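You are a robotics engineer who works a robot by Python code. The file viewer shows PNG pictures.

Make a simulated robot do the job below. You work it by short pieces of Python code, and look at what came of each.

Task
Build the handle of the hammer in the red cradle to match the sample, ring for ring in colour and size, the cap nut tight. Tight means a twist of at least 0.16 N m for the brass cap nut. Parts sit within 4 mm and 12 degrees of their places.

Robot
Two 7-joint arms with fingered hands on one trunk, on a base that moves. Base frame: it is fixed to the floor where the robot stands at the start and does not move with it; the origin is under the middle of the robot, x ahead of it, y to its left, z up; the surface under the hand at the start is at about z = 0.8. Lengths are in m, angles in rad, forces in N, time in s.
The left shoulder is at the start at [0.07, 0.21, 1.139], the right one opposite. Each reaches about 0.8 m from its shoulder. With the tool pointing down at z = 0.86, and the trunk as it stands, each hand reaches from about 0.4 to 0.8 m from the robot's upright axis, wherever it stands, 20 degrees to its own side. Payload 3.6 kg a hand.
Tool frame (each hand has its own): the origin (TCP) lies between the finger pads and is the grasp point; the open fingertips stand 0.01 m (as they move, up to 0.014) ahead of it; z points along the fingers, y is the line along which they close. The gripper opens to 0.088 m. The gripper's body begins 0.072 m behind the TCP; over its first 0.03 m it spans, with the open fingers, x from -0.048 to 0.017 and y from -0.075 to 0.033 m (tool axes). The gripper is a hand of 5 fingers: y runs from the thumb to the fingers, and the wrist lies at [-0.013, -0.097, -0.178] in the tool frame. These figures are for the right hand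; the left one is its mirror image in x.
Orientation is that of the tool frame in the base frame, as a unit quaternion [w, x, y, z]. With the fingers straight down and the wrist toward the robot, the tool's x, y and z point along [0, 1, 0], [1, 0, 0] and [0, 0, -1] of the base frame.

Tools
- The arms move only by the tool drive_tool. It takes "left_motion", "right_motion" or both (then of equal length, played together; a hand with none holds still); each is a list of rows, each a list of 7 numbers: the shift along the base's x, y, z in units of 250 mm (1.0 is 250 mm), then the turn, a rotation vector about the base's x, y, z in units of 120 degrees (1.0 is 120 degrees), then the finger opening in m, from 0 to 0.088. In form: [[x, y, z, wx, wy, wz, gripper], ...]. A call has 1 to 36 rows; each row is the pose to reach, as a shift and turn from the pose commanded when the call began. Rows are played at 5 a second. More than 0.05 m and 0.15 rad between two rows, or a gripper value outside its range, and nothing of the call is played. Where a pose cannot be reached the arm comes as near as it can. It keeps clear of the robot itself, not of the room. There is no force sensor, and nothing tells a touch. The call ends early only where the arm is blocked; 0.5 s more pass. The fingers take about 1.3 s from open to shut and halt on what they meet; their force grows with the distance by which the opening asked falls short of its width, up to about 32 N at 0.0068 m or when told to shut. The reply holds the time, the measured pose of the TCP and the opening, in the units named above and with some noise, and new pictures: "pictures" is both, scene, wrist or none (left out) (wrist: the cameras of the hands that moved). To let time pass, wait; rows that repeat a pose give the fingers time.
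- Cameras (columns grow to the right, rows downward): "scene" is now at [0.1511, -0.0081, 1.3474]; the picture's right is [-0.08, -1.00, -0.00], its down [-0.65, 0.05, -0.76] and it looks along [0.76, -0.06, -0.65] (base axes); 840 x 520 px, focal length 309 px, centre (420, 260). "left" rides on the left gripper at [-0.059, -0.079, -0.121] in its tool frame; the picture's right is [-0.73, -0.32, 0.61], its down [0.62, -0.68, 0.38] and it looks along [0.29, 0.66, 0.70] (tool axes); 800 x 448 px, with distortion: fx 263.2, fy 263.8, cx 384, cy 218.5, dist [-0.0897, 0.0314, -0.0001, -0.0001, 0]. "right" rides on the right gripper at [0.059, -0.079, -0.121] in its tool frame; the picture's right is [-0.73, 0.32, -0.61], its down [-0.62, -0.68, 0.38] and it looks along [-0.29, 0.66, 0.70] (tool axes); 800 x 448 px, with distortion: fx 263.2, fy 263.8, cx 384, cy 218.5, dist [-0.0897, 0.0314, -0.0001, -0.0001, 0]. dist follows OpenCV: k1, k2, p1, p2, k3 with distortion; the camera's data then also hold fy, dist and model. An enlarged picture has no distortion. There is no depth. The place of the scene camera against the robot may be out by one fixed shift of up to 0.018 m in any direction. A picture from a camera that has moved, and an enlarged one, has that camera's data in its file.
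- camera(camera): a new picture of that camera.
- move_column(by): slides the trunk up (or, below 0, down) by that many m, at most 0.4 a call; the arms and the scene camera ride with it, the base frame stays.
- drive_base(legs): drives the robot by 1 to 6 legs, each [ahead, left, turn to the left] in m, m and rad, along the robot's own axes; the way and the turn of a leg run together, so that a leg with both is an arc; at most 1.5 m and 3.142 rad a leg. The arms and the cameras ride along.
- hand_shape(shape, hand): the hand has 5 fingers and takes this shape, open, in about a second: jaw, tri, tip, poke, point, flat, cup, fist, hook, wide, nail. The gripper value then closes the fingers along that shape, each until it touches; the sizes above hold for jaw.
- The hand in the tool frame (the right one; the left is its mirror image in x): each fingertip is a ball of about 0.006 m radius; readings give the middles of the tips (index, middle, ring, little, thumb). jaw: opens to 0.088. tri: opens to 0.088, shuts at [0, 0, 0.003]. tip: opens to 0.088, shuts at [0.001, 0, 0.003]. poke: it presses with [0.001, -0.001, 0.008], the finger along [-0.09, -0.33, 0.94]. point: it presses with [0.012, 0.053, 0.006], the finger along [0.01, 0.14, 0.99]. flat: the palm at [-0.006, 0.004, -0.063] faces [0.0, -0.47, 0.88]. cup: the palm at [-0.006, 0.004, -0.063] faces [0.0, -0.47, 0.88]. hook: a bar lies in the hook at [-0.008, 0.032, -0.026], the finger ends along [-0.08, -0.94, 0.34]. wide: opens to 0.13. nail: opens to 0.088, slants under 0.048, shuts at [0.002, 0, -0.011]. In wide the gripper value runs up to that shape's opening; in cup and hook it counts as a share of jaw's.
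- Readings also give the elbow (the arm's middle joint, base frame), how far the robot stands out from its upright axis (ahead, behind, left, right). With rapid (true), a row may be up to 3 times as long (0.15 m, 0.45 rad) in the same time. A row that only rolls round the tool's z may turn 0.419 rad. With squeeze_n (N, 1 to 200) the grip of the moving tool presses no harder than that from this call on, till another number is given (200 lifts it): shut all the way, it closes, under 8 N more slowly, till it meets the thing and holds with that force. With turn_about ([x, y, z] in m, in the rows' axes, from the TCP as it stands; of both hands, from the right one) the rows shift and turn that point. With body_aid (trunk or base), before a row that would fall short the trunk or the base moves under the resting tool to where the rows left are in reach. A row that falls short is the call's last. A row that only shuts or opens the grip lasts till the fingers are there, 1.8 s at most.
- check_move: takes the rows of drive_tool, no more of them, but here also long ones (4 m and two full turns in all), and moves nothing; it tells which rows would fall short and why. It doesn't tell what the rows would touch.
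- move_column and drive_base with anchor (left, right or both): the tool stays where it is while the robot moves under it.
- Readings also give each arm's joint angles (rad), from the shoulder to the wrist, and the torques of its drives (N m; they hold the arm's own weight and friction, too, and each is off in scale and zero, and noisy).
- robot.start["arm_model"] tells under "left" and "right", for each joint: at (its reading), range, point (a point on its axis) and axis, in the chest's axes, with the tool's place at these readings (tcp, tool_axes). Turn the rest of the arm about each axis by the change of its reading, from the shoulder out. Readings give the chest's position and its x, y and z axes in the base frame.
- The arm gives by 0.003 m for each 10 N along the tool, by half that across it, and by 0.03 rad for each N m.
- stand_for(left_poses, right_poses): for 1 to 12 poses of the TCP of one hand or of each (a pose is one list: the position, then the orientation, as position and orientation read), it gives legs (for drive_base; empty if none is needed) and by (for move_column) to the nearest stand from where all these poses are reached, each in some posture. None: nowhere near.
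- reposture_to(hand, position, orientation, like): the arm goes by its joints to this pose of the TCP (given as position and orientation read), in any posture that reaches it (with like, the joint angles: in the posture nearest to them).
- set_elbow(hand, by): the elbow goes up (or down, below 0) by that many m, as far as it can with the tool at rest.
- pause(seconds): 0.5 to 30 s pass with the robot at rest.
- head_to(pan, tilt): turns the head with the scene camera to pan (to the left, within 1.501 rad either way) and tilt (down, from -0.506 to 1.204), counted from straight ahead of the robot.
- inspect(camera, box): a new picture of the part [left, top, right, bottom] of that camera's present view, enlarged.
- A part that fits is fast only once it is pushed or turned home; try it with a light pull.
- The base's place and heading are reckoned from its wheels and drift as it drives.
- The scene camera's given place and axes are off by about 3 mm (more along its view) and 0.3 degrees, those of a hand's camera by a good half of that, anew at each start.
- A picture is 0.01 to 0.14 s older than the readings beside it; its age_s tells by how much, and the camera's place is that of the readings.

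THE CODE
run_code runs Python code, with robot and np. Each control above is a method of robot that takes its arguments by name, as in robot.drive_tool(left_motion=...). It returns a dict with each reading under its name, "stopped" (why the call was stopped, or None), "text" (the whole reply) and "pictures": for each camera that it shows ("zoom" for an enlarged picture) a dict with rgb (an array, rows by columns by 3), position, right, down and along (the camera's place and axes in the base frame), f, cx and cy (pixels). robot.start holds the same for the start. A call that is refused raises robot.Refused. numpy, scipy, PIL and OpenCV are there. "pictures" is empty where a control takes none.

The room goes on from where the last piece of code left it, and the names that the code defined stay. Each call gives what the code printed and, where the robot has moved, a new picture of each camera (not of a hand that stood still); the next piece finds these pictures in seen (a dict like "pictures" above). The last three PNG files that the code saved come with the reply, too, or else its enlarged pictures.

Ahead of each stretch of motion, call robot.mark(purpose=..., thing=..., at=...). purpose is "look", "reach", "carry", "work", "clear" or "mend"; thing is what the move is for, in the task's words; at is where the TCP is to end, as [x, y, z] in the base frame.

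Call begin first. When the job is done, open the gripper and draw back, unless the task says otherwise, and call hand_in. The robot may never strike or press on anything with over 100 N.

Request:
begin()

```text
The code runs in /workdir/runs/start0.
time_s: 0.0
left_position: [0.5302, 0.2065, 1.1289]
left_orientation: [-0.001, 0.707, 0.707, -0.001]
left_finger_gap: 0.0876
left_shape: jaw
left_fingertips: [[-0.0044, 0.049, 0.0022], [0.009, 0.0498, 0.0033], [0.0231, 0.0511, 0.0001], [0.0363, 0.0482, -0.0155], [0.0004, -0.0502, 0.0007]]
left_joint angles: [2.073, 0.935, -1.653, 1.89, 1.426, -1.412, 0.97]
left_joint torques: [12.25, -3.27, 4.8, -1.63, -0.46, 0.33, 0.03]
left_elbow: [0.2507, 0.4392, 1.2347]
right_position: [0.4774, -0.3068, 1.1138]
right_orientation: [-0.001, 0.707, 0.707, 0.001]
right_finger_gap: 0.0876
right_shape: jaw
right_fingertips: [[0.0058, 0.0494, 0.0012], [-0.009, 0.0502, 0.0032], [-0.0227, 0.0495, 0.0001], [-0.0361, 0.0476, -0.0158], [0.0, -0.0502, 0.0012]]
right_joint angles: [-0.143, 2.166, 0.346, 2.042, 1.744, -0.929, 0.749]
right_joint torques: [8.78, 8.11, 4.15, -4.03, -0.27, 0.59, -0.04]
right_elbow: [0.122, -0.46, 1.3145]
trunk travel left (down, up): [-0.675, 0.265]
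robot x, y, heading: [0.0021, -0.0026, -0.006]
stands out: [0.593, 0.267, 0.507, 0.538]
chest position: [0.0019, 0.0004, 1.1387]
chest axes: [[1.0, 0.0, -0.0023], [0.0, 1.0, 0.0002], [0.0023, -0.0002, 1.0]]
head pan, tilt: [-0.08, 0.707]
at 0 s; pictures: scene, right, left
```

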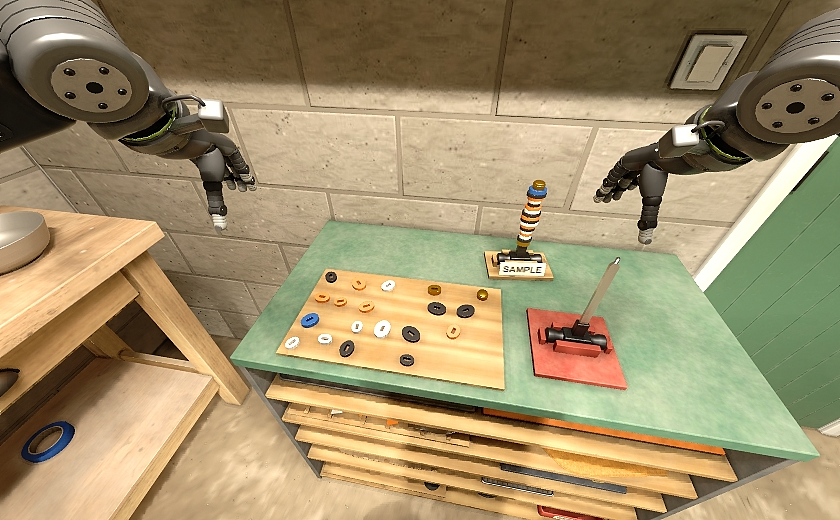

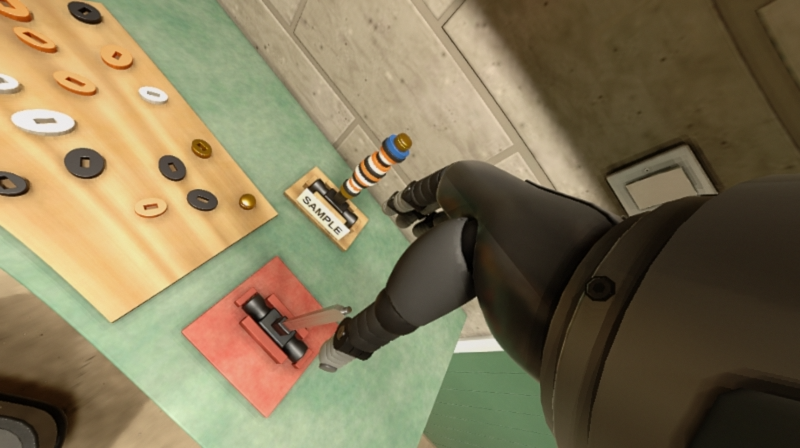

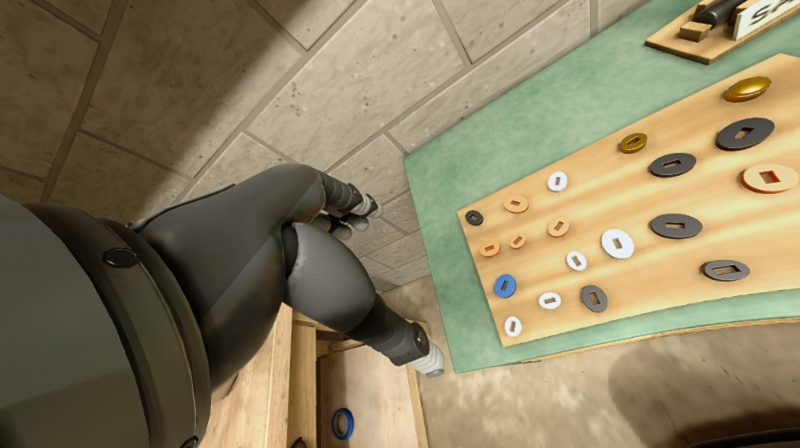

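```python
import pickle, os
from PIL import Image
print(robot.start.keys())
S=robot.start['pictures']
for k,v in S.items():
    print(k,{a:(b if a!='rgb' else b.shape) for a,b in v.items()})
print(robot.start['arm_model'])
Z={}
for name,box in dict(sample=[480,170,580,290],board=[270,260,510,400],cradle=[510,245,650,400]).items():
    r=robot.inspect(camera='scene',box=box)
    Z[name]=r['pictures']['zoom']
    print({a:(b if a!='rgb' else b.shape) for a,b in Z[name].items()})
    Image.fromarray(Z[name]['rgb']).save(name+'.png')
```

```text
dict_keys(['stopped', 'text', 'time_s', 'left_position', 'left_orientation', 'left_finger_gap', 'left_shape', 'left_fingertips', 'left_joint angles', 'left_joint torques', 'left_elbow', 'right_position', 'right_orientation', 'right_finger_gap', 'right_shape', 'right_fingertips', 'right_joint angles', 'right_joint torques', 'right_elbow', 'trunk travel left (down, up)', 'robot x, y, heading', 'stands out', 'chest position', 'chest axes', 'head pan, tilt', 'pictures', 'arm_model'])
scene {'position': array([ 0.1511, -0.0081,  1.3474]), 'right': array([-7.950e-02, -9.968e-01, -1.000e-04]), 'down': array([-0.6493,  0.0519, -0.7588]), 'along': array([ 0.7564, -0.0603, -0.6514]), 'f': 308.6, 'cx': 420.0, 'cy': 260.0, 'age_s': 0.048, 'rgb': (520, 840, 3)}
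right {'position': array([ 0.399 , -0.2481,  1.2358]), 'right': array([ 0.3238, -0.7264,  0.6062]), 'down': array([-0.6809, -0.6238, -0.3836]), 'along': array([ 0.6568, -0.2886, -0.6966]), 'f': 263.2, 'cx': 384.0, 'cy': 218.5, 'fy': 263.8, 'dist': array([-0.0897,  0.0314, -0.0001, -0.0001,  0.    ]), 'model': 'radial', 'age_s': 0.03, 'rgb': (448, 800, 3)}
left {'position': array([0.4507, 0.1465, 1.2499]), 'right': array([-0.3242, -0.7264, -0.6059]), 'down': array([-0.6836,  0.6227, -0.3808]), 'along': array([ 0.6539,  0.2908, -0.6984]), 'f': 263.2, 'cx': 384.0, 'cy': 218.5, 'fy': 263.8, 'dist': array([-0.0897,  0.0314, -0.0001, -0.0001,  0.    ]), 'model': 'radial', 'age_s': 0.048, 'rgb': (448, 800, 3)}
{'left': {'at': [2.07415, 0.93497, -1.65265, 1.89019, 1.42628, -1.41215, 0.97128], 'range': [[-1.15192, 2.96706], [-0.40143, 2.56563], [-2.56563, 2.56563], [0.03491, 2.51327], [-2.86234, 2.86234], [-1.41372, 1.41372], [-3.00197, 3.00197]], 'point': [[0.0674, 0.1426, 0.0003], [0.0674, 0.2106, 0.0003], [0.1152, 0.2846, 0.0267], [0.2483, 0.4402, 0.0977], [0.3198, 0.3811, 0.1281], [0.4269, 0.2198, 0.1699], [0.4601, 0.2198, 0.1261]], 'axis': [[0.0, -1.0, 0.0002], [-0.4844, 0.0002, 0.8749], [-0.5195, -0.8046, -0.2875], [0.4252, 0.0483, -0.9038], [-0.5405, 0.8145, -0.2108], [-0.6572, -0.5651, -0.4987], [-0.6041, -0.0006, 0.7969]], 'slides': [False, False, False, False, False, False, False], 'tcp': [0.5243, 0.2073, -0.0077], 'tool_axes': [[-0.0012, 1.0, -0.0001], [1.0, 0.0012, 0.0029], [0.0029, -0.0001, -1.0]]}, 'right': {'at': [-0.14312, 2.1663, 0.34523, 2.04256, 1.74341, -0.92799, 0.74927], 'range': [[-1.15192, 2.96706], [-0.40143, 2.56563], [-2.56563, 2.56563], [0.03491, 2.51327], [-2.86234, 2.86234], [-1.41372, 1.41372], [-3.00197, 3.00197]], 'point': [[0.0674, -0.1421, 0.0003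], [0.0674, -0.21, 0.0004], [0.0746, -0.2862, 0.0515], [0.1198, -0.4584, 0.175], [0.2119, -0.4266, 0.1799], [0.3761, -0.3186, 0.1555], [0.4094, -0.3186, 0.1117]], 'axis': [[0.0, -1.0, 0.0002], [-0.9901, 0.0, 0.1403], [0.0787, -0.8278, 0.5555], [-0.2257, 0.528, 0.8187], [0.8291, 0.5453, -0.1231], [0.5426, -0.732, 0.412], [0.6047, 0.0, -0.7965]], 'slides': [False, False, False, False, False, False, False], 'tcp': [0.4737, -0.306, -0.022], 'tool_axes': [[-0.0002, 1.0, -0.0001], [1.0, 0.0002, 0.0036], [0.0036, -0.0001, -1.0]]}}
{'position': array([ 0.1511, -0.0081,  1.3474]), 'right': array([-7.950e-02, -9.968e-01, -1.000e-04]), 'down': array([-0.6493,  0.0519, -0.7588]), 'along': array([ 0.7564, -0.0603, -0.6514]), 'f': 1337.2, 'cx': -56.7, 'cy': 390.0, 'age_s': 0.048, 'rgb': (520, 840, 3)}
{'position': array([ 0.1511, -0.0081,  1.3474]), 'right': array([-7.950e-02, -9.968e-01, -1.000e-04]), 'down': array([-0.6493,  0.0519, -0.7588]), 'along': array([ 0.7564, -0.0603, -0.6514]), 'f': 1080.0, 'cx': 525.0, 'cy': 15.0, 'age_s': 0.048, 'rgb': (520, 840, 3)}
{'position': array([ 0.1511, -0.0081,  1.3474]), 'right': array([-7.950e-02, -9.968e-01, -1.000e-04]), 'down': array([-0.6493,  0.0519, -0.7588]), 'along': array([ 0.7564, -0.0603, -0.6514]), 'f': 1035.2, 'cx': -116.8, 'cy': 50.3, 'age_s': 0.048, 'rgb': (520, 840, 3)}
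at 0 s; pictures: sample.png, board.png, cradle.png
```

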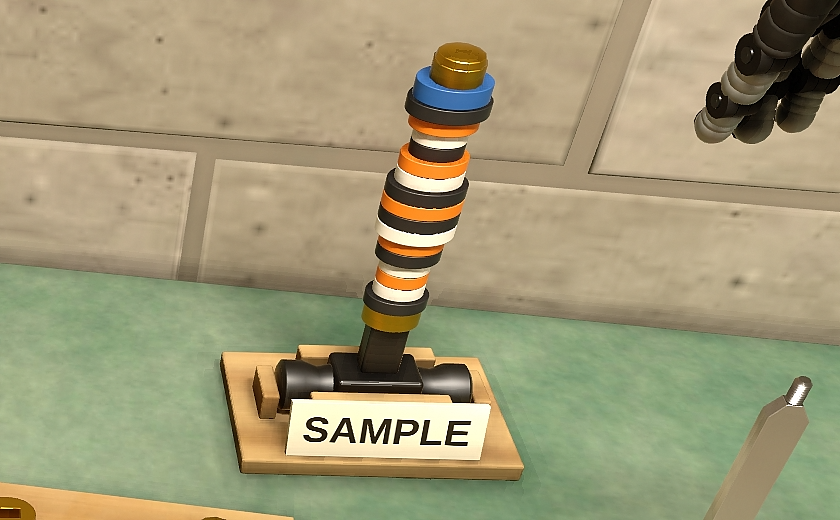

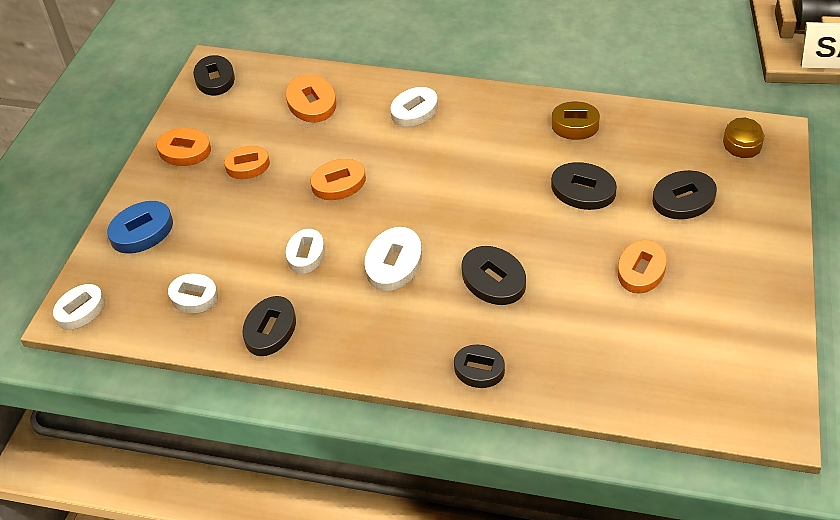

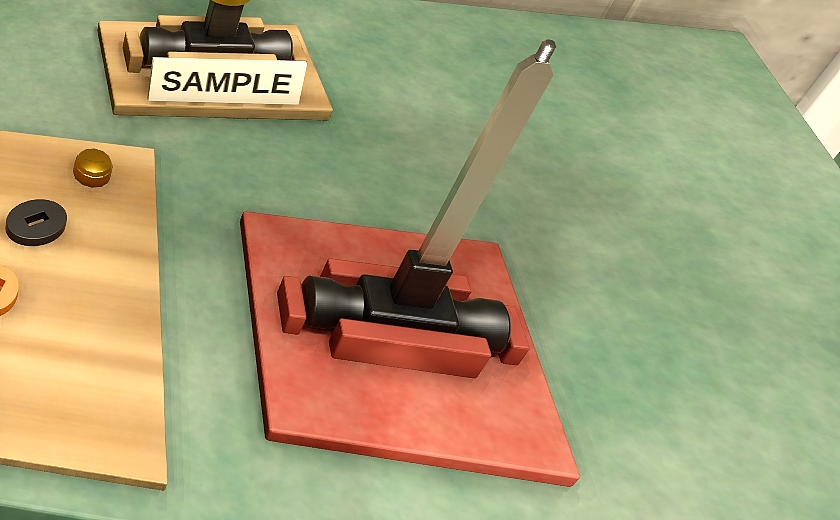

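```python
def zoom(cam,box,name=None):
    r=robot.inspect(camera=cam,box=[int(b) for b in box])
    z=r['pictures']['zoom']
    if name: Image.fromarray(z['rgb']).save(name+'.png'); Z[name]=z
    return z
zoom('scene',[505,175,565,215],'s_top')
zoom('scene',[500,195,560,235],'s_mid')
zoom('scene',[495,220,555,260],'s_bot')
for n in ['s_top','s_mid','s_bot']: print({a:(b if a!='rgb' else b.shape) for a,b in Z[n].items()})
```

```text
{'position': array([ 0.1511, -0.0081,  1.3474]), 'right': array([-7.950e-02, -9.968e-01, -1.000e-04]), 'down': array([-0.6493,  0.0519, -0.7588]), 'along': array([ 0.7564, -0.0603, -0.6514]), 'f': 4011.5, 'cx': -1075.0, 'cy': 1105.0, 'age_s': 0.048, 'rgb': (520, 840, 3)}
{'position': array([ 0.1511, -0.0081,  1.3474]), 'right': array([-7.950e-02, -9.968e-01, -1.000e-04]), 'down': array([-0.6493,  0.0519, -0.7588]), 'along': array([ 0.7564, -0.0603, -0.6514]), 'f': 4011.5, 'cx': -1010.0, 'cy': 845.0, 'age_s': 0.048, 'rgb': (520, 840, 3)}
{'position': array([ 0.1511, -0.0081,  1.3474]), 'right': array([-7.950e-02, -9.968e-01, -1.000e-04]), 'down': array([-0.6493,  0.0519, -0.7588]), 'along': array([ 0.7564, -0.0603, -0.6514]), 'f': 4011.5, 'cx': -945.0, 'cy': 520.0, 'age_s': 0.048, 'rgb': (520, 840, 3)}
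at 0 s; pictures: s_top.png, s_mid.png, s_bot.png
```

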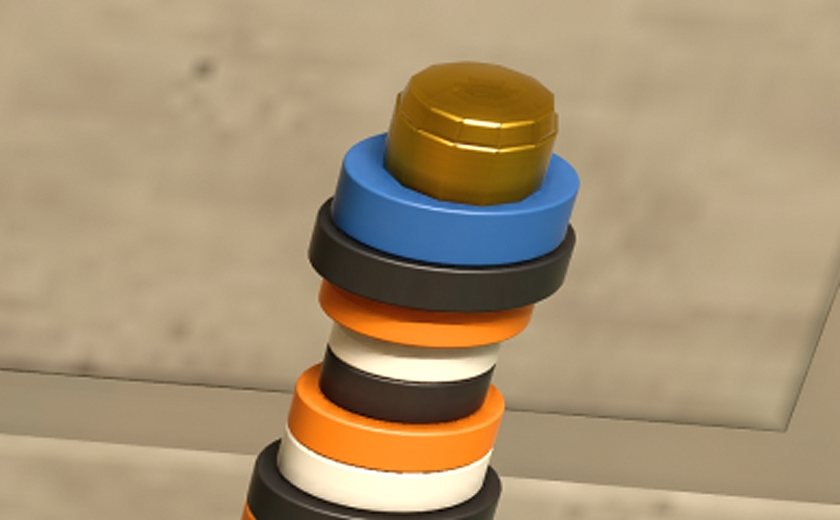

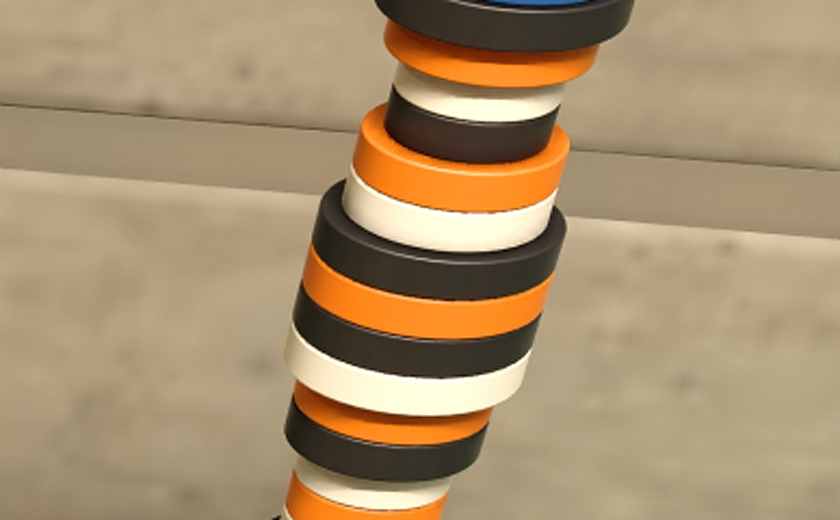

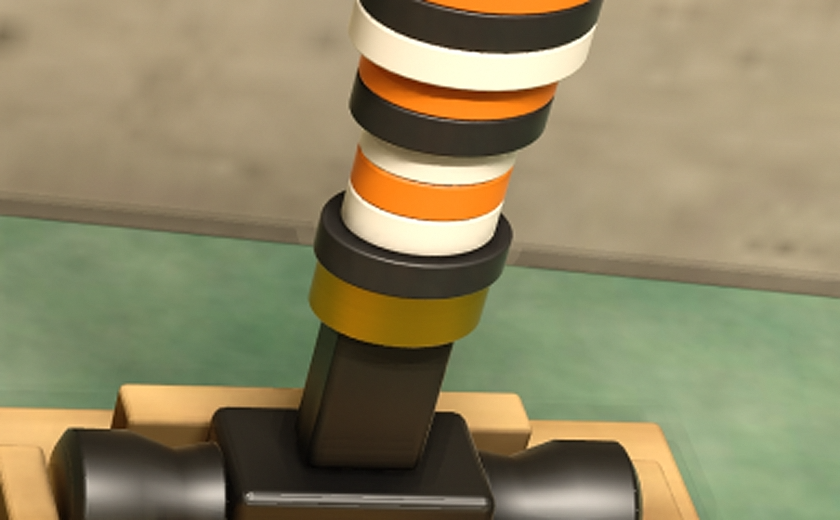

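```python
zoom('scene',[280,262,400,336],'b1')
zoom('scene',[280,305,400,379],'b2')
zoom('scene',[385,275,505,375],'b3')
```

```text
at 0 s; pictures: b1.png, b2.png, b3.png
```

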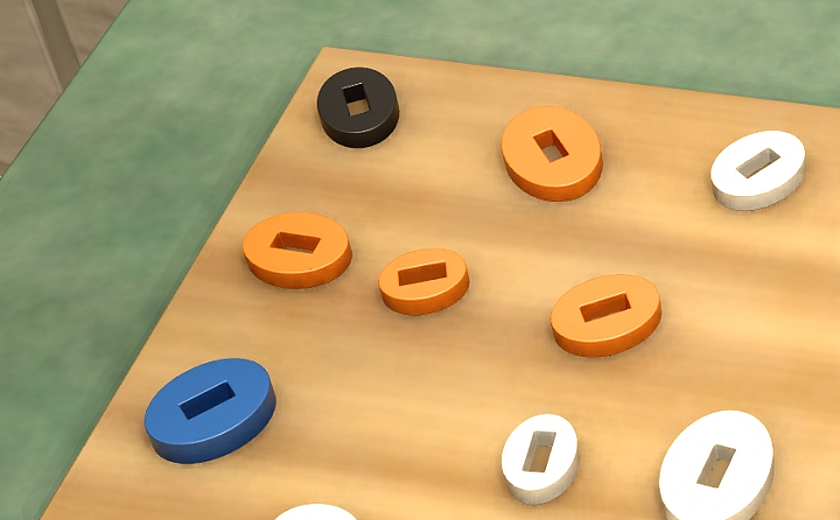

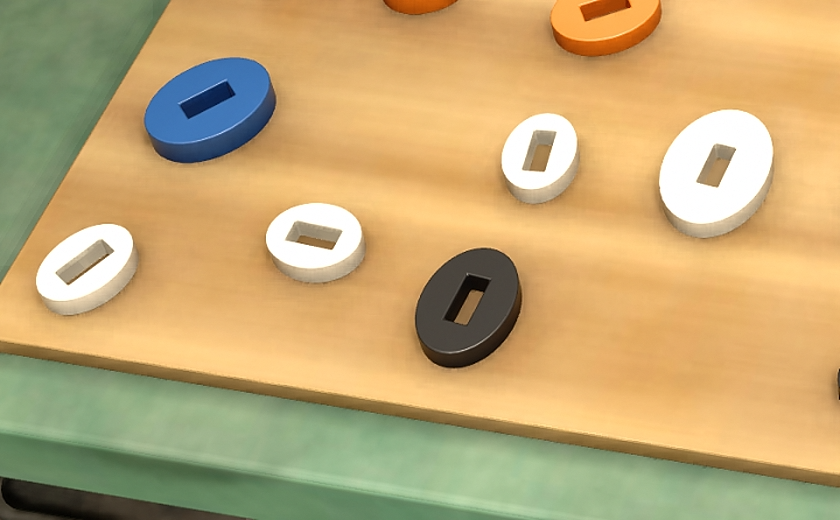

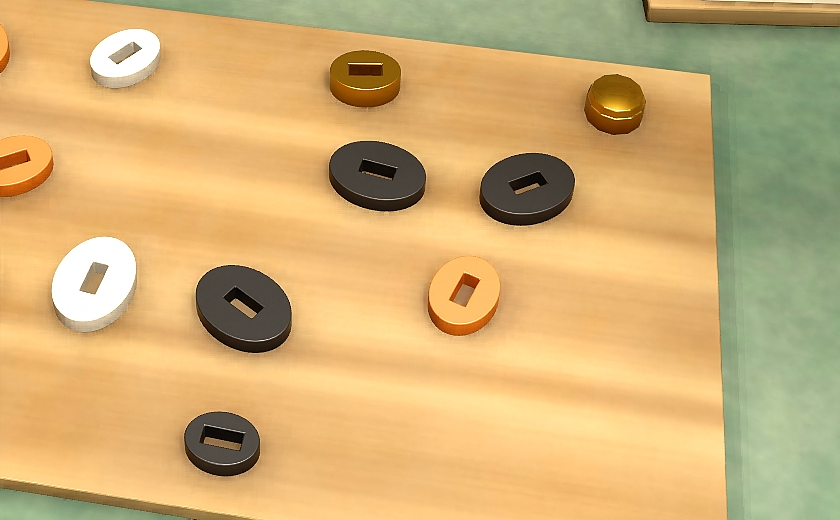

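```python
zoom('right',[0,0,290,230],'r_board')
zoom('right',[170,240,370,420],'r_cradle')
zoom('left',[450,60,800,350],'l_board')
for n in ['r_board','r_cradle','l_board']: print({a:(b if a!='rgb' else b.shape) for a,b in Z[n].items()})
```

```text
{'position': array([ 0.399 , -0.2481,  1.2358]), 'right': array([ 0.3238, -0.7264,  0.6062]), 'down': array([-0.6809, -0.6238, -0.3836]), 'along': array([ 0.6568, -0.2886, -0.6966]), 'f': 482.6, 'cx': 803.3, 'cy': 425.6, 'age_s': 0.03, 'rgb': (448, 800, 3)}
{'position': array([ 0.399 , -0.2481,  1.2358]), 'right': array([ 0.3238, -0.7264,  0.6062]), 'down': array([-0.6809, -0.6238, -0.3836]), 'along': array([ 0.6568, -0.2886, -0.6966]), 'f': 609.8, 'cx': 680.9, 'cy': -49.9, 'age_s': 0.03, 'rgb': (448, 800, 3)}
{'position': array([0.4507, 0.1465, 1.2499]), 'right': array([-0.3242, -0.7264, -0.6059]), 'down': array([-0.6836,  0.6227, -0.3808]), 'along': array([ 0.6539,  0.2908, -0.6984]), 'f': 381.7, 'cx': 164.5, 'cy': 244.8, 'age_s': 0.048, 'rgb': (448, 800, 3)}
at 0 s; pictures: r_board.png, r_cradle.png, l_board.png
```

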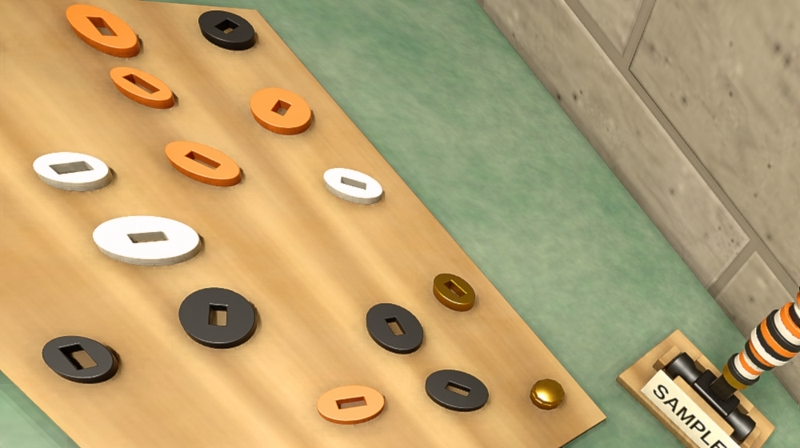

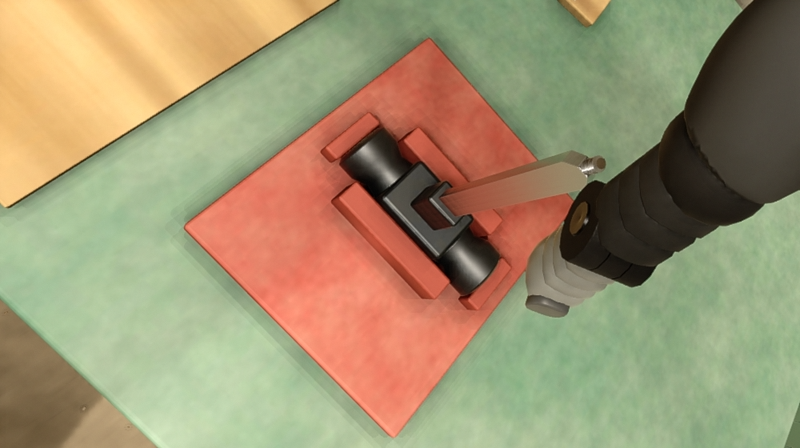

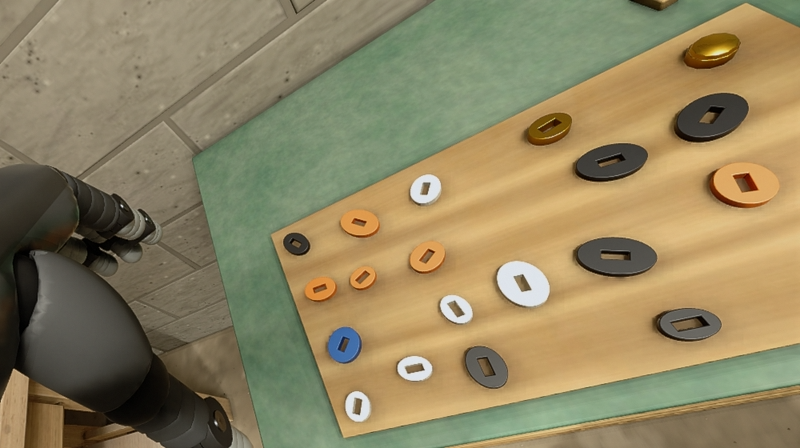

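```python
import cv2
from scipy.spatial.transform import Rotation as Rot
from scipy.optimize import least_squares
def camR(c):
    M=np.array([c['right'],c['down'],c['along']],float)
    u,s,vt=np.linalg.svd(M); return u@vt
def ray(c,px):
    px=np.atleast_2d(np.array(px,float))
    if 'dist' in c and c.get('dist') is not None:
        K=np.array([[c['f'],0,c['cx']],[0,c.get('fy',c['f']),c['cy']],[0,0,1]])
        n=cv2.undistortPointsIter(px.reshape(-1,1,2),K,np.array(c['dist']),None,None,(3,50,1e-9)).reshape(-1,2)
    else:
        n=(px-[c['cx'],c['cy']])/c['f']
    d=np.c_[n,np.ones(len(n))]@camR(c)
    return d/np.linalg.norm(d,axis=1)[:,None]
def proj(c,P):
    P=np.atleast_2d(np.array(P,float))
    q=(P-c['position'])@camR(c).T
    n=q[:,:2]/q[:,2:]
    if 'dist' in c and c.get('dist') is not None:
        k1,k2,p1,p2,k3=c['dist']; r2=(n**2).sum(1); x,y=n.T
        s=1+k1*r2+k2*r2**2+k3*r2**3
        n=np.c_[x*s+2*p1*x*y+p2*(r2+2*x*x),y*s+p1*(r2+2*y*y)+2*p2*x*y]
        return n*[c['f'],c.get('fy',c['f'])]+[c['cx'],c['cy']]
    return n*c['f']+[c['cx'],c['cy']]
def onz(c,px,z):
    d=ray(c,px); t=(z-c['position'][2])/d[:,2]
    return c['position']+d*t[:,None]
def tri(obs):
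    A=np.zeros((3,3));b=np.zeros(3)
    for c,px in obs:
        d=ray(c,px)[0];M=np.eye(3)-np.outer(d,d);A+=M;b+=M@c['position']
    p=np.linalg.solve(A,b)
    res=[np.linalg.norm(np.cross(p-c['position'],ray(c,px)[0])) for c,px in obs]
    return p,np.array(res)
sc=dict(K1=(213,72),O1=(311,95),W1=(414,103),BR=(575,115),O2=(183,143),O3=(246,159),O4=(338,175),K2=(583,182),K3=(684,190),BL=(139,221),W2=(305,247),W3=(394,255),K4=(493,271),O5=(642,262),W4=(78,302),W5=(192,289),K5=(269,321),K6=(479,362))
rr=dict(K1=(226,26),O1=(281,108),W1=(353,183),BR=(454,289),O2=(102,28),O3=(141,84),O4=(202,160),K2=(394,326),K3=(457,389),W2=(71,168),W3=(147,237),K4=(217,315),O5=(351,403),K6=(79,356))
ll=dict(K1=(296,243),O1=(359,222),W1=(426,188),BR=(550,125),O2=(320,288),O3=(362,277),O4=(427,256),K2=(611,160),K3=(712,115),BL=(344,344),W2=(456,308),W3=(523,283),K4=(616,255),O5=(746,183),W4=(357,406),W5=(414,368),K5=(486,366),K6=(689,323))
np.set_printoptions(precision=4,suppress=True,linewidth=150)
for k in sc:
    o=[(Z['board'],sc[k]),(Z['l_board'],ll[k])]
    s=f"{k} SL {tri(o)}"
    if k in rr: s+=f" LR {tri([(Z['r_board'],rr[k]),(Z['l_board'],ll[k])])} SR {tri([(Z['r_board'],rr[k]),(Z['board'],sc[k])])}"
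    print(s)
```

```text
K1 SL (array([0.7001, 0.1627, 0.8372]), array([0.0011, 0.0011])) LR (array([0.711 , 0.1642, 0.8203]), array([0.0013, 0.0013])) SR (array([0.7144, 0.1659, 0.8216]), array([0.0024, 0.0024]))
O1 SL (array([0.6763, 0.0957, 0.8327]), array([0.0017, 0.0017])) LR (array([0.6834, 0.0953, 0.8194]), array([0.001, 0.001])) SR (array([0.6853, 0.0955, 0.8222]), array([0.0024, 0.0024]))
W1 SL (array([0.6626, 0.0267, 0.8329]), array([0.0019, 0.0019])) LR (array([0.6685, 0.0246, 0.8206]), array([0.001, 0.001])) SR (array([0.6705, 0.0249, 0.8235]), array([0.0026, 0.0026]))
BR SL (array([ 0.6415, -0.0787,  0.8339]), array([0.0023, 0.0023])) LR (array([ 0.645 , -0.0821,  0.8238]), array([0.0007, 0.0007])) SR (array([ 0.6458, -0.0822,  0.8285]), array([0.0027, 0.0027]))
O2 SL (array([0.6377, 0.1733, 0.835 ]), array([0.0007, 0.0007])) LR (array([0.6452, 0.1749, 0.819 ]), array([0.0006, 0.0006])) SR (array([0.6476, 0.1759, 0.8212]), array([0.0029, 0.0029]))
O3 SL (array([0.6227, 0.1325, 0.8324]), array([0.0012, 0.0012])) LR (array([0.6284, 0.1329, 0.819 ]), array([0.0008, 0.0008])) SR (array([0.6303, 0.1332, 0.8216]), array([0.0025, 0.0025]))
O4 SL (array([0.6042, 0.0743, 0.8322]), array([0.0019, 0.0019])) LR (array([0.6086, 0.0736, 0.8198]), array([0.0009, 0.0009])) SR (array([0.6101, 0.0729, 0.8237]), array([0.0025, 0.0025]))
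K2 SL (array([ 0.588 , -0.0776,  0.8294]), array([0.0024, 0.0024])) LR (array([ 0.5902, -0.0805,  0.8199]), array([0.0008, 0.0008])) SR (array([ 0.5908, -0.081 ,  0.8255]), array([0.0024, 0.0024]))
K3 SL (array([ 0.5761, -0.1386,  0.829 ]), array([0.0031, 0.0031])) LR (array([ 0.5779, -0.1423,  0.8192]), array([0.001, 0.001])) SR (array([ 0.5778, -0.1426,  0.8273]), array([0.0026, 0.0026]))
BL SL (array([0.5744, 0.1884, 0.8373]), array([0.0005, 0.0005]))
W2 SL (array([0.5516, 0.0904, 0.8312]), array([0.0012, 0.0012])) LR (array([0.5543, 0.0899, 0.8196]), array([0.0006, 0.0006])) SR (array([0.556 , 0.0897, 0.8228]), array([0.0026, 0.0026]))
W3 SL (array([0.5422, 0.0389, 0.8298]), array([0.0019, 0.0019])) LR (array([0.5443, 0.0379, 0.8199]), array([0.001, 0.001])) SR (array([0.5458, 0.0369, 0.8239]), array([0.002, 0.002]))
K4 SL (array([ 0.5262, -0.018 ,  0.8297]), array([0.002, 0.002])) LR (array([ 0.5277, -0.0202,  0.8198]), array([0.0009, 0.0009])) SR (array([ 0.5293, -0.0209,  0.8242]), array([0.0023, 0.0023]))
O5 SL (array([ 0.5256, -0.1042,  0.8284]), array([0.0029, 0.0029])) LR (array([ 0.5266, -0.1071,  0.8189]), array([0.0011, 0.0011])) SR (array([ 0.5275, -0.108 ,  0.8261]), array([0.0023, 0.0023]))
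W4 SL (array([0.5231, 0.2132, 0.8326]), array([0.0004, 0.0004]))
W5 SL (array([0.5271, 0.1516, 0.8319]), array([0.0008, 0.0008]))
K5 SL (array([0.5029, 0.1066, 0.8309]), array([0.0012, 0.0012]))
K6 SL (array([ 0.4696, -0.0073,  0.828 ]), array([0.0019, 0.0019])) LR (array([ 0.4701, -0.0088,  0.8196]), array([0.0011, 0.0011])) SR (array([ 0.4719, -0.0097,  0.8235]), array([0.0018, 0.0018]))
at 0 s; pictures: none, as the robot has not moved
```

```python
def adj(c,p):
    c2=dict(c); R=Rot.from_rotvec(p[3:6]).as_matrix()
    c2['position']=np.array(c['position'])+p[:3]
    M=camR(c)@R.T
    c2['right'],c2['down'],c2['along']=M
    return c2
names=list(sc)
P0=np.array([onz(Z['l_board'],ll[k],0.8195)[0] for k in names])
def res(x):
    ps,pl,pr=x[:6],x[6:12],x[12:18]; zt=x[18]; P=np.c_[x[19:].reshape(-1,2),np.full(len(names),zt)]
    out=[]
    for i,k in enumerate(names):
        if k in('BR','BL'): 
            continue
        out+=list((proj(adj(Z['board'],ps),P[i])[0]-sc[k])/1.0)
        out+=list((proj(adj(Z['l_board'],pl),P[i])[0]-ll[k])/0.7)
        if k in rr: out+=list((proj(adj(Z['r_board'],pr),P[i])[0]-rr[k])/0.7)
    out+=list(ps[:3]/0.012)+list(ps[3:]/0.005)+list(pl[:3]/0.0017)+list(pl[3:]/0.003)+list(pr[:3]/0.0017)+list(pr[3:]/0.003)
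    out+=list((x[19:]-P0[:,:2].ravel())/0.1)
    return np.array(out)
s=least_squares(res,np.r_[np.zeros(18),0.82,P0[:,:2].ravel()])
print(s.x[:19],s.cost,len(s.fun)); print(np.sqrt(np.diag(np.linalg.inv(s.jac.T@s.jac)))[:19])
ps,pl,pr=s.x[:6],s.x[6:12],s.x[12:18]; ZT=s.x[18]
RP={k:onz(adj(Z['board'],ps),sc[k],ZT+(0.003 if k in('BR','BL') else 0))[0] for k in names}
RZ={}
for k in names:
    RZ[k]={}
    for cam,pp in (('scene',ps),('left',pl),('right',pr)):
        u=proj(adj(S[cam],pp),RP[k])[0]
        H,W=S[cam]['rgb'].shape[:2]
        if not(10<u[0]<W-10 and 10<u[1]<H-10): continue
        w=W/6/2;h=H/6/2
        x0=np.clip(u[0]-w,0,W-2*w);y0=np.clip(u[1]-h,0,H-2*h)
        RZ[k][cam]=zoom(cam,[x0,y0,x0+2*w,y0+2*h])
def rect(c,P,half=0.03,n=240):
    g=np.linspace(half,-half,n); X,Y=np.meshgrid(g,g,indexing='ij')
    pts=np.c_[X.ravel()+P[0],Y.ravel()+P[1],np.full(n*n,P[2])]
    u=proj(c,pts).astype(np.float32).reshape(n,n,2)
    return cv2.remap(c['rgb'],u[...,0]-0.5+0.5,u[...,1]-0.5+0.5,cv2.INTER_CUBIC)
tiles=[]
for k in names:
    t=rect(adj(RZ[k]['scene'],ps),RP[k]).copy(); cv2.putText(t,k,(5,20),0,0.6,(255,0,0),2); tiles.append(t)
Image.fromarray(np.vstack([np.hstack(tiles[i:i+6]) for i in (0,6,12)])).save('rect.png')
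```

```text
[-0.0024  0.     -0.0068  0.0012 -0.0003 -0.003   0.0005 -0.0001  0.0001 -0.0012 -0.0003  0.0011 -0.0004  0.0001  0.      0.0003  0.0012  0.0005
  0.8202] 6.727664014115851 144
[0.0028 0.0026 0.0024 0.0031 0.0034 0.0026 0.0014 0.0017 0.0014 0.0025 0.0026 0.0021 0.0014 0.0017 0.0014 0.0023 0.0023 0.0021 0.0034]
at 0 s; pictures: rect.png
```

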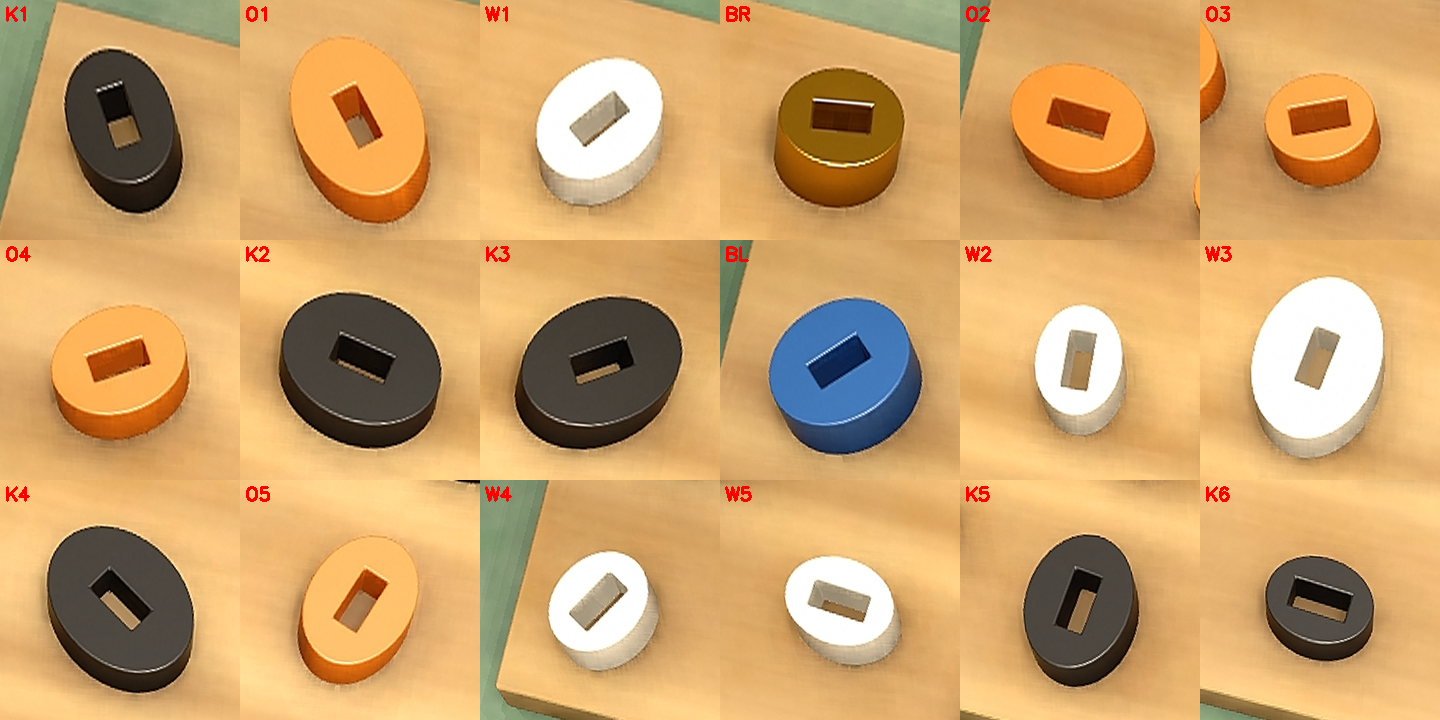

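```python
zoom('scene',[590,250,640,290],'t_top')
zoom('scene',[535,300,625,365],'t_bot')
zoom('right',[280,285,370,345],'t_r')
```

```text
at 0 s; pictures: t_top.png, t_bot.png, t_r.png
```

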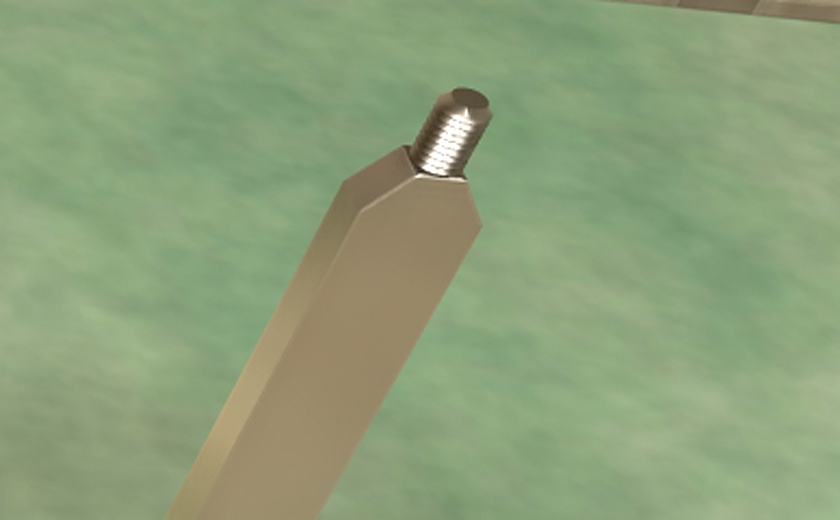

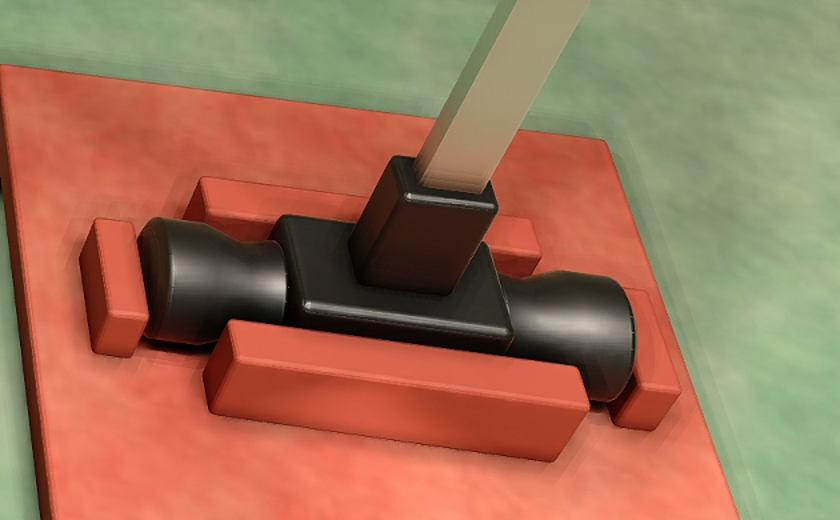

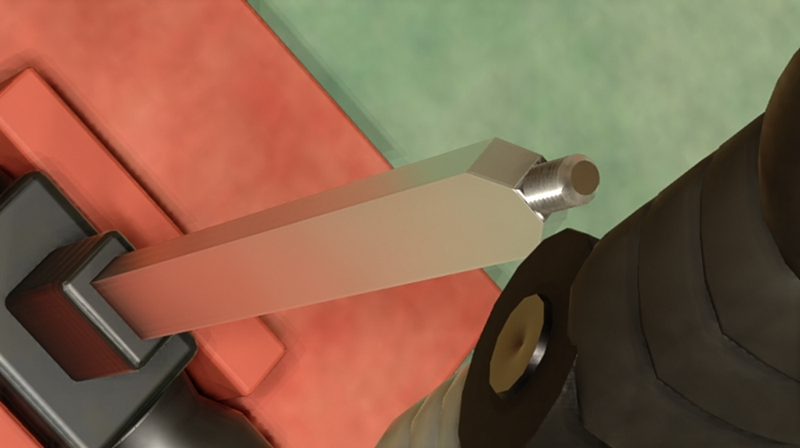

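```python
pairs=dict(
 stud=(('t_top',(470,98)),('t_r',(585,177))),
 shFL=(('t_top',(361,211)),('t_r',(468,172))),
 shBL=(('t_top',(343,182)),('t_r',(494,138))),
 tpFL=(('t_top',(417,175)),('t_r',(515,189))),
 tpFR=(('t_top',(468,180)),('t_r',(543,221))),
 tpBL=(('t_top',(403,146)),('t_r',(540,155))),
 btFL=(('t_bot',(423,187)),('t_r',(93,283))),
 btFR=(('t_bot',(481,194)),('t_r',(142,339))),
 cFL=(('cradle',(268,432)),('r_cradle',(185,227))),
 cFR=(('cradle',(579,478)),('r_cradle',(394,436))),
 cBL=(('cradle',(244,211)),('r_cradle',(430,38))),
 bFR=(('cradle',(166,484)),('r_cradle',(6,206))),
 bBR=(('board',(807,118)),('r_board',(606,419))),
 cap=(('b3',(615,92)),('r_board',(548,392))),
)
for k,(a,b) in pairs.items():
    print(k,tri([(adj(Z[a[0]],ps),a[1]),(adj(Z[b[0]],pr),b[1])]))
print(onz(adj(Z['t_top'],ps),(482,226),0.98))
```

```text
stud (array([ 0.4798, -0.337 ,  1.0388]), array([0.0002, 0.0002]))
shFL (array([ 0.4788, -0.3299,  1.0226]), array([0.0002, 0.0002]))
shBL (array([ 0.4842, -0.331 ,  1.0223]), array([0.0001, 0.0001]))
tpFL (array([ 0.478 , -0.3339,  1.0287]), array([0.0001, 0.0001]))
tpFR (array([ 0.4765, -0.339 ,  1.0289]), array([0.0003, 0.0003]))
tpBL (array([ 0.4829, -0.3349,  1.0289]), array([0.0002, 0.0002]))
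btFL (array([ 0.4794, -0.331 ,  0.8809]), array([0.0008, 0.0008]))
btFR (array([ 0.4761, -0.3435,  0.881 ]), array([0.0004, 0.0004]))
cFL (array([ 0.4244, -0.2419,  0.8123]), array([0.0002, 0.0002]))
cFR (array([ 0.3852, -0.394 ,  0.8139]), array([0.0008, 0.0008]))
cBL (array([ 0.5764, -0.2813,  0.8157]), array([0.0001, 0.0001]))
bFR (array([ 0.4013, -0.1777,  0.8111]), array([0.0004, 0.0004]))
bBR (array([ 0.6396, -0.2398,  0.8117]), array([0.0007, 0.0007]))
cap (array([ 0.6193, -0.1897,  0.826 ]), array([0.001, 0.001]))
[[ 0.5186 -0.3877  0.98  ]]
at 0 s; pictures: none, as the robot has not moved
```

```python
import time
from scipy.ndimage import map_coordinates, gaussian_filter
def ring_curves(cam,dims,R,p,vis=True):
    # ring frame: origin top-face centre, x long axis, z up. returns points and tangents
    a,b,h,sl,sw=dims
    t=np.linspace(0,2*np.pi,72,endpoint=False)
    E=np.c_[a*np.cos(t),b*np.sin(t),0*t]; T=np.c_[-a*np.sin(t),b*np.cos(t),0*t]; N=np.c_[b*np.cos(t),a*np.sin(t),0*t]
    return E,T,N
def model_pts(dims,R,p,campos,sel=None):
    a,b,h,sl,sw=dims
    E,T,N=ring_curves(None,dims,R,p)
    cl=R.T@(campos-p)
    f=((cl-E)*N).sum(1)/np.linalg.norm(N,axis=1)/np.linalg.norm((cl-E)[:,:2],axis=1)
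    s=np.linspace(-0.75,0.75,9); s2=np.linspace(-0.6,0.6,4)
    SP=np.vstack([np.c_[s*sl,0*s+sw,0*s],np.c_[s*sl,0*s-sw,0*s],np.c_[0*s2+sl,s2*sw,0*s2],np.c_[0*s2-sl,s2*sw,0*s2]])
    ST=np.vstack([np.tile([1,0,0],(18,1)),np.tile([0,1,0],(8,1))])
    P=np.vstack([E,E-[0,0,h],SP]); TT=np.vstack([T,T,ST]).astype(float)
    TT/=np.linalg.norm(TT,axis=1)[:,None]
    if sel is None:
        sel=np.r_[np.ones(72,bool),f>0.25,np.ones(26,bool)]
    kind=np.r_[np.where(f<0,0,1),np.full(72,2),np.full(26,3)]
    return (P@R.T+p)[sel],(TT@R.T)[sel],sel,kind[sel]
def prep(c,sig=1.0):
    if '_g' not in c: c['_g']=gaussian_filter(np.sqrt(c['rgb'].astype(np.float32)*255),(sig,sig,0))
    return c['_g']
def find_edges(c,P,T,win):
    g=prep(c); u=proj(c,P); u2=proj(c,P+T*1e-4); t=u2-u; t/=np.linalg.norm(t,axis=1)[:,None]; n=np.c_[-t[:,1],t[:,0]]
    s=np.arange(-win-1,win+1.01,0.5)
    prof=0
    for o in (-1.5,0,1.5):
        q=u[:,None,:]+s[None,:,None]*n[:,None,:]+o*t[:,None,:]-0.5
        prof=prof+np.stack([map_coordinates(g[...,k],[q[...,1],q[...,0]],order=1,mode='nearest') for k in range(3)],-1)/3
    d=np.linalg.norm(prof[:,4:]-prof[:,:-4],axis=2); ss=s[2:-2]
    w=d*np.exp(-0.5*(ss/(win*0.9))**2)
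    i=w.argmax(1); st=d[np.arange(len(i)),i]
    return u+n*ss[i][:,None],n,st
DIM=dict(S=[0.0138,0.0108,0.008,0.0075,0.0039],M=[0.017,0.0131,0.008,0.0075,0.0039],L=[0.0205,0.0155,0.008,0.0075,0.0039],BR=[0.0157,0.012,0.012,0.0075,0.0039],BL=[0.0188,0.0145,0.010,0.0075,0.0039])
SZ=dict(K1='M',O1='L',W1='M',BR='BR',O2='M',O3='S',O4='M',K2='L',K3='L',BL='BL',W2='S',W3='L',K4='L',O5='M',W4='S',W5='S',K5='M',K6='S')
YAW=dict(K1=15,O1=25,W1=-52,BR=88,O2=76,O3=-80,O4=-72,K2=67,K3=-68,BL=-55,W2=-5,W3=-22,K4=42,O5=-30,W4=-45,W5=72,K5=-18,K6=75)
YAW={k:np.radians(v) for k,v in YAW.items()}
Rz=lambda a:Rot.from_rotvec([0,0,a]).as_matrix()
def fit_flat(c,k,p,yaw,freedim=False,wins=(1.5,0.9,0.6,0.45)):
    dims=np.array(DIM[SZ[k]]); x=np.r_[p[:2],yaw,dims]; z=p[2]
    ppm=c['f']/((p-c['position'])@c['along'])/1000
    for w in wins:
        P,T,sel,kind=model_pts(x[3:],Rz(x[2]),np.r_[x[:2],z],c['position'])
        e,n,st=find_edges(c,P,T,max(2,w*ppm)); wt=np.sqrt(np.clip(st/25,0,1))
        def r(y):
            P=model_pts(y[3:],Rz(y[2]),np.r_[y[:2],z],c['position'],sel)[0]
            return np.r_[((proj(c,P)-e)*n).sum(1)*wt/ppm,(y[3:]-dims)*(30 if freedim else 1e4)]
        s=least_squares(r,x,loss='soft_l1',f_scale=0.15,x_scale=[1e-3,1e-3,0.05]+[1e-3]*5); x=s.x
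    return np.r_[x[:2],z],x[2],x[3:],np.median(np.abs(s.fun))
for k in names:
    p,y,d,e=fit_flat(adj(RZ[k]['scene'],ps),k,RP[k],YAW[k],True)
    print(k,SZ[k],p,round(np.degrees(y),1),d*2000,round(e,3)); RP[k]=p;YAW[k]=y
cs=adj(S['scene'],ps)
print('table',onz(cs,[(231,358),(818,457),(331,220),(676,254)],0.803))
print('sample',tri([(adj(Z['s_top'],ps),(477,90)),(adj(S['right'],pr),(403,141))]))
```

```text
K1 M [0.7112 0.1645 0.8202] 18.7 [34.6587 26.7499 14.2147 14.6528  6.7934] 0.008
O1 L [0.6828 0.0953 0.8202] 26.6 [41.9091 31.3304 14.4469 14.8566  7.1369] 0.007
W1 M [0.6684 0.0249 0.8202] -50.1 [34.6083 26.7757 13.1813 14.8073  6.7507] 0.01
BR BR [ 0.6455 -0.0824  0.8232] 84.1 [31.8066 24.934  21.7964 14.9108  6.8897] 0.01
O2 M [0.6447 0.1751 0.8202] 73.6 [34.552  26.8644 14.6753 15.0096  6.8805] 0.006
O3 S [0.6275 0.1323 0.8202] -80.2 [27.5182 22.0517 14.4867 15.0577  6.8042] 0.009
O4 M [0.6083 0.0732 0.8202] -71.3 [34.4624 26.9297 14.557  15.074   6.9142] 0.007
K2 L [ 0.5901 -0.081   0.8202] 65.6 [41.5179 31.6093 14.6523 15.1024  6.0121] 0.028
K3 L [ 0.5776 -0.1428  0.8202] -71.1 [41.4707 31.5229 14.4525 15.1516  6.8188] 0.008
BL BL [0.5787 0.1902 0.8232] -57.2 [37.4663 29.5597 18.1833 15.0392  6.9054] 0.003
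W2 S [0.5537 0.09   0.8202] -10.3 [27.5556 21.6454 13.8572 14.8128  6.9734] 0.007
W3 L [0.544  0.0377 0.8202] -21.6 [41.4544 31.5773 13.8612 14.8018  7.0747] 0.01
K4 L [ 0.5275 -0.0205  0.8202] 44.6 [41.5456 31.4276 14.5481 14.9992  7.0139] 0.009
O5 M [ 0.5264 -0.1075  0.8202] -32.2 [34.7444 26.0755 14.5434 15.0094  7.151 ] 0.014
W4 S [0.5255 0.2152 0.8202] -44.6 [27.4754 21.8303 13.0872 14.9807  6.8199] 0.003
W5 S [0.5291 0.152  0.8202] 71.7 [27.5267 21.6732 13.1782 14.9664  6.9564] 0.007
K5 M [0.504  0.1063 0.8202] -21.2 [34.5453 26.6133 14.6064 14.9777  7.0007] 0.008
K6 S [ 0.4692 -0.0091  0.8202] 72.6 [27.7476 21.5407 14.7248 15.1451  6.9507] 0.006
table [[ 0.5111  0.3333  0.803 ]
 [ 0.2601 -0.6282  0.803 ]
 [ 0.9898  0.2047  0.803 ]
 [ 0.7394 -0.7581  0.803 ]]
sample (array([ 0.7151, -0.3033,  1.0448]), array([0.0026, 0.0026]))
at 0 s; pictures: none, as the robot has not moved
```

```python
AM=robot.start['arm_model']
def fk(hand,q,full=False):
    m=AM[hand]; R=np.eye(3); t=np.zeros(3); pts=[];axs=[]
    for i in range(7):
        a=np.array(m['axis'][i]);a=a/np.linalg.norm(a);p=np.array(m['point'][i])
        pts.append(R@p+t);axs.append(R@a)
        Ri=Rot.from_rotvec(a*(q[i]-m['at'][i])).as_matrix()
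        t=R@(p-Ri@p)+t; R=R@Ri
    P=R@np.array(m['tcp'])+t; A=R@np.array(m['tool_axes']).T
    return (P,A,np.array(pts),np.array(axs)) if full else (P,A)
def toolR(yaw,tilt=0,pitch=0):
    # yaw of tool y; tilt about tool y (wrist goes to +x tool); pitch about tool x (wrist goes to -y tool)
    R0=np.array([[0,1,0],[1,0,0],[0,0,-1.]]).T
    return Rz(yaw)@R0@Rot.from_rotvec([0,-tilt,0]).as_matrix()@Rot.from_rotvec([-pitch,0,0]).as_matrix()
def quat(R):
    q=Rot.from_matrix(R).as_quat(); return [q[3],q[0],q[1],q[2]]
def q2R(q): return Rot.from_quat([q[1],q[2],q[3],q[0]]).as_matrix()
def ik(hand,P,R,q0,it=60,null=None):
    m=AM[hand]; lo,hi=np.array(m['range']).T; q=np.array(q0,float)
    for _ in range(it):
        p,A,pts,axs=fk(hand,q,True)
        e=np.r_[P-p,0.3*Rot.from_matrix(R@A.T).as_rotvec()]
        J=np.vstack([np.cross(axs,p-pts).T,0.3*axs.T])
        Ji=J.T@np.linalg.inv(J@J.T+1e-4*np.eye(6))
        dq=Ji@e
        mid=(lo+hi)/2; g=-((q-mid)/((hi-lo)/2))**7*0.2
        if _<it-10: dq+=(np.eye(7)-Ji@J)@g
        n=np.abs(dq).max()
        if n>0.3: dq*=0.3/n
        q=np.clip(q+dq,lo,hi)
        if n<1e-4 : break
    p,A=fk(hand,q)
    return q,np.linalg.norm(np.r_[P-p,0.3*Rot.from_matrix(R@A.T).as_rotvec()]),np.minimum(q-lo,hi-q)
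p,A,pts,axs=fk('right',AM['right']['at'],True)
print(pts, np.linalg.norm(pts[3]-pts[1]),np.linalg.norm(pts[5]-pts[3]),np.linalg.norm(pts[5]-pts[1]))
for q4 in (0.035,0.3,0.6):
    q=np.array(AM['right']['at']);q[3]=q4;pts=fk('right',q,True)[2];print(q4,np.linalg.norm(pts[5]-pts[1]))
order=['BR','K5','W4','O3','W5','K1','O2','W3','K4','O1','K2','W1','O4','K6','W2','O5','K3','BL']
def pinch(k):
    y=YAW[k]+np.pi/2
    while y>np.radians(125): y-=np.pi
    while y<np.radians(-55): y+=np.pi
    return y
for k in order:
    r=robot.stand_for(right_poses=[list(RP[k])+quat(toolR(pinch(k))),[0.48,-0.337,1.06]+quat(toolR(np.radians(-14.5)))])
    print(k,round(np.degrees(pinch(k))),{a:b for a,b in r.items() if a not in('pictures','text','stopped')})
for px in [(620,447),(700,428),(790,424)]: print([onz(S['left'],px,z)[0] for z in (0.1,0.3)])
for px in [(0,392),(30,402),(58,420),(62,440)]: print([onz(S['right'],px,z)[0] for z in (0.1,0.3)])
```

```text
[[ 0.0674 -0.1421  0.0003]
 [ 0.0674 -0.21    0.0004]
 [ 0.0746 -0.2862  0.0515]
 [ 0.1198 -0.4584  0.175 ]
 [ 0.2119 -0.4266  0.1799]
 [ 0.3761 -0.3186  0.1555]
 [ 0.4094 -0.3186  0.1117]] 0.3081127715626212 0.2925986671193155 0.3621403871428869
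0.035 0.5988099682059117
0.3 0.5998721031300888
0.6 0.5883985668482336
BR -6 {'legs': [[0.075, 0.0, 0.0]], 'by': 0.0}
K5 69 {'legs': [], 'by': 0.0}
W4 45 {'legs': [[0.075, 0.075, 0.0]], 'by': 0.0}
O3 10 {'legs': [[0.075, 0.075, 0.0]], 'by': 0.0}
W5 -18 {'legs': [[0.075, 0.075, 0.0]], 'by': 0.0}
K1 109 {'legs': [[0.15, 0.075, 0.0], [0.0, 0.0, 0.524]], 'by': 0.0}
O2 -16 {'legs': [[0.15, 0.075, 0.0]], 'by': 0.0}
W3 68 {'legs': [], 'by': -0.1}
K4 -45 {'legs': [], 'by': 0.0}
O1 117 {'legs': [[0.15, 0.075, 0.0], [0.0, 0.0, 0.262]], 'by': -0.1}
K2 -24 {'legs': [], 'by': 0.0}
W1 40 {'legs': [[0.075, 0.075, 0.0]], 'by': 0.0}
O4 19 {'legs': [[0.075, 0.0, 0.0]], 'by': 0.0}
K6 -17 {'legs': [], 'by': 0.0}
W2 80 {'legs': [[0.075, 0.0, 0.0]], 'by': 0.0}
O5 58 {'legs': [], 'by': 0.0}
K3 19 {'legs': [], 'by': 0.0}
BL 33 {'legs': [[0.075, 0.075, 0.0]], 'by': 0.0}
[array([0.2485, 0.2676, 0.1   ]), array([0.2837, 0.2465, 0.3   ])]
[array([0.2434, 0.0793, 0.1   ]), array([0.2794, 0.091 , 0.3   ])]
[array([ 0.2285, -0.057 ,  0.1   ]), array([ 0.2671, -0.0216,  0.3   ])]
[array([ 0.2277, -0.0202,  0.1   ]), array([ 0.2578, -0.0604,  0.3   ])]
[array([ 0.2224, -0.0779,  0.1   ]), array([ 0.2535, -0.1079,  0.3   ])]
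[array([ 0.2061, -0.1513,  0.1   ]), array([ 0.24  , -0.1684,  0.3   ])]
[array([ 0.1798, -0.1915,  0.1   ]), array([ 0.2184, -0.2015,  0.3   ])]
at 0 s; pictures: scene
```

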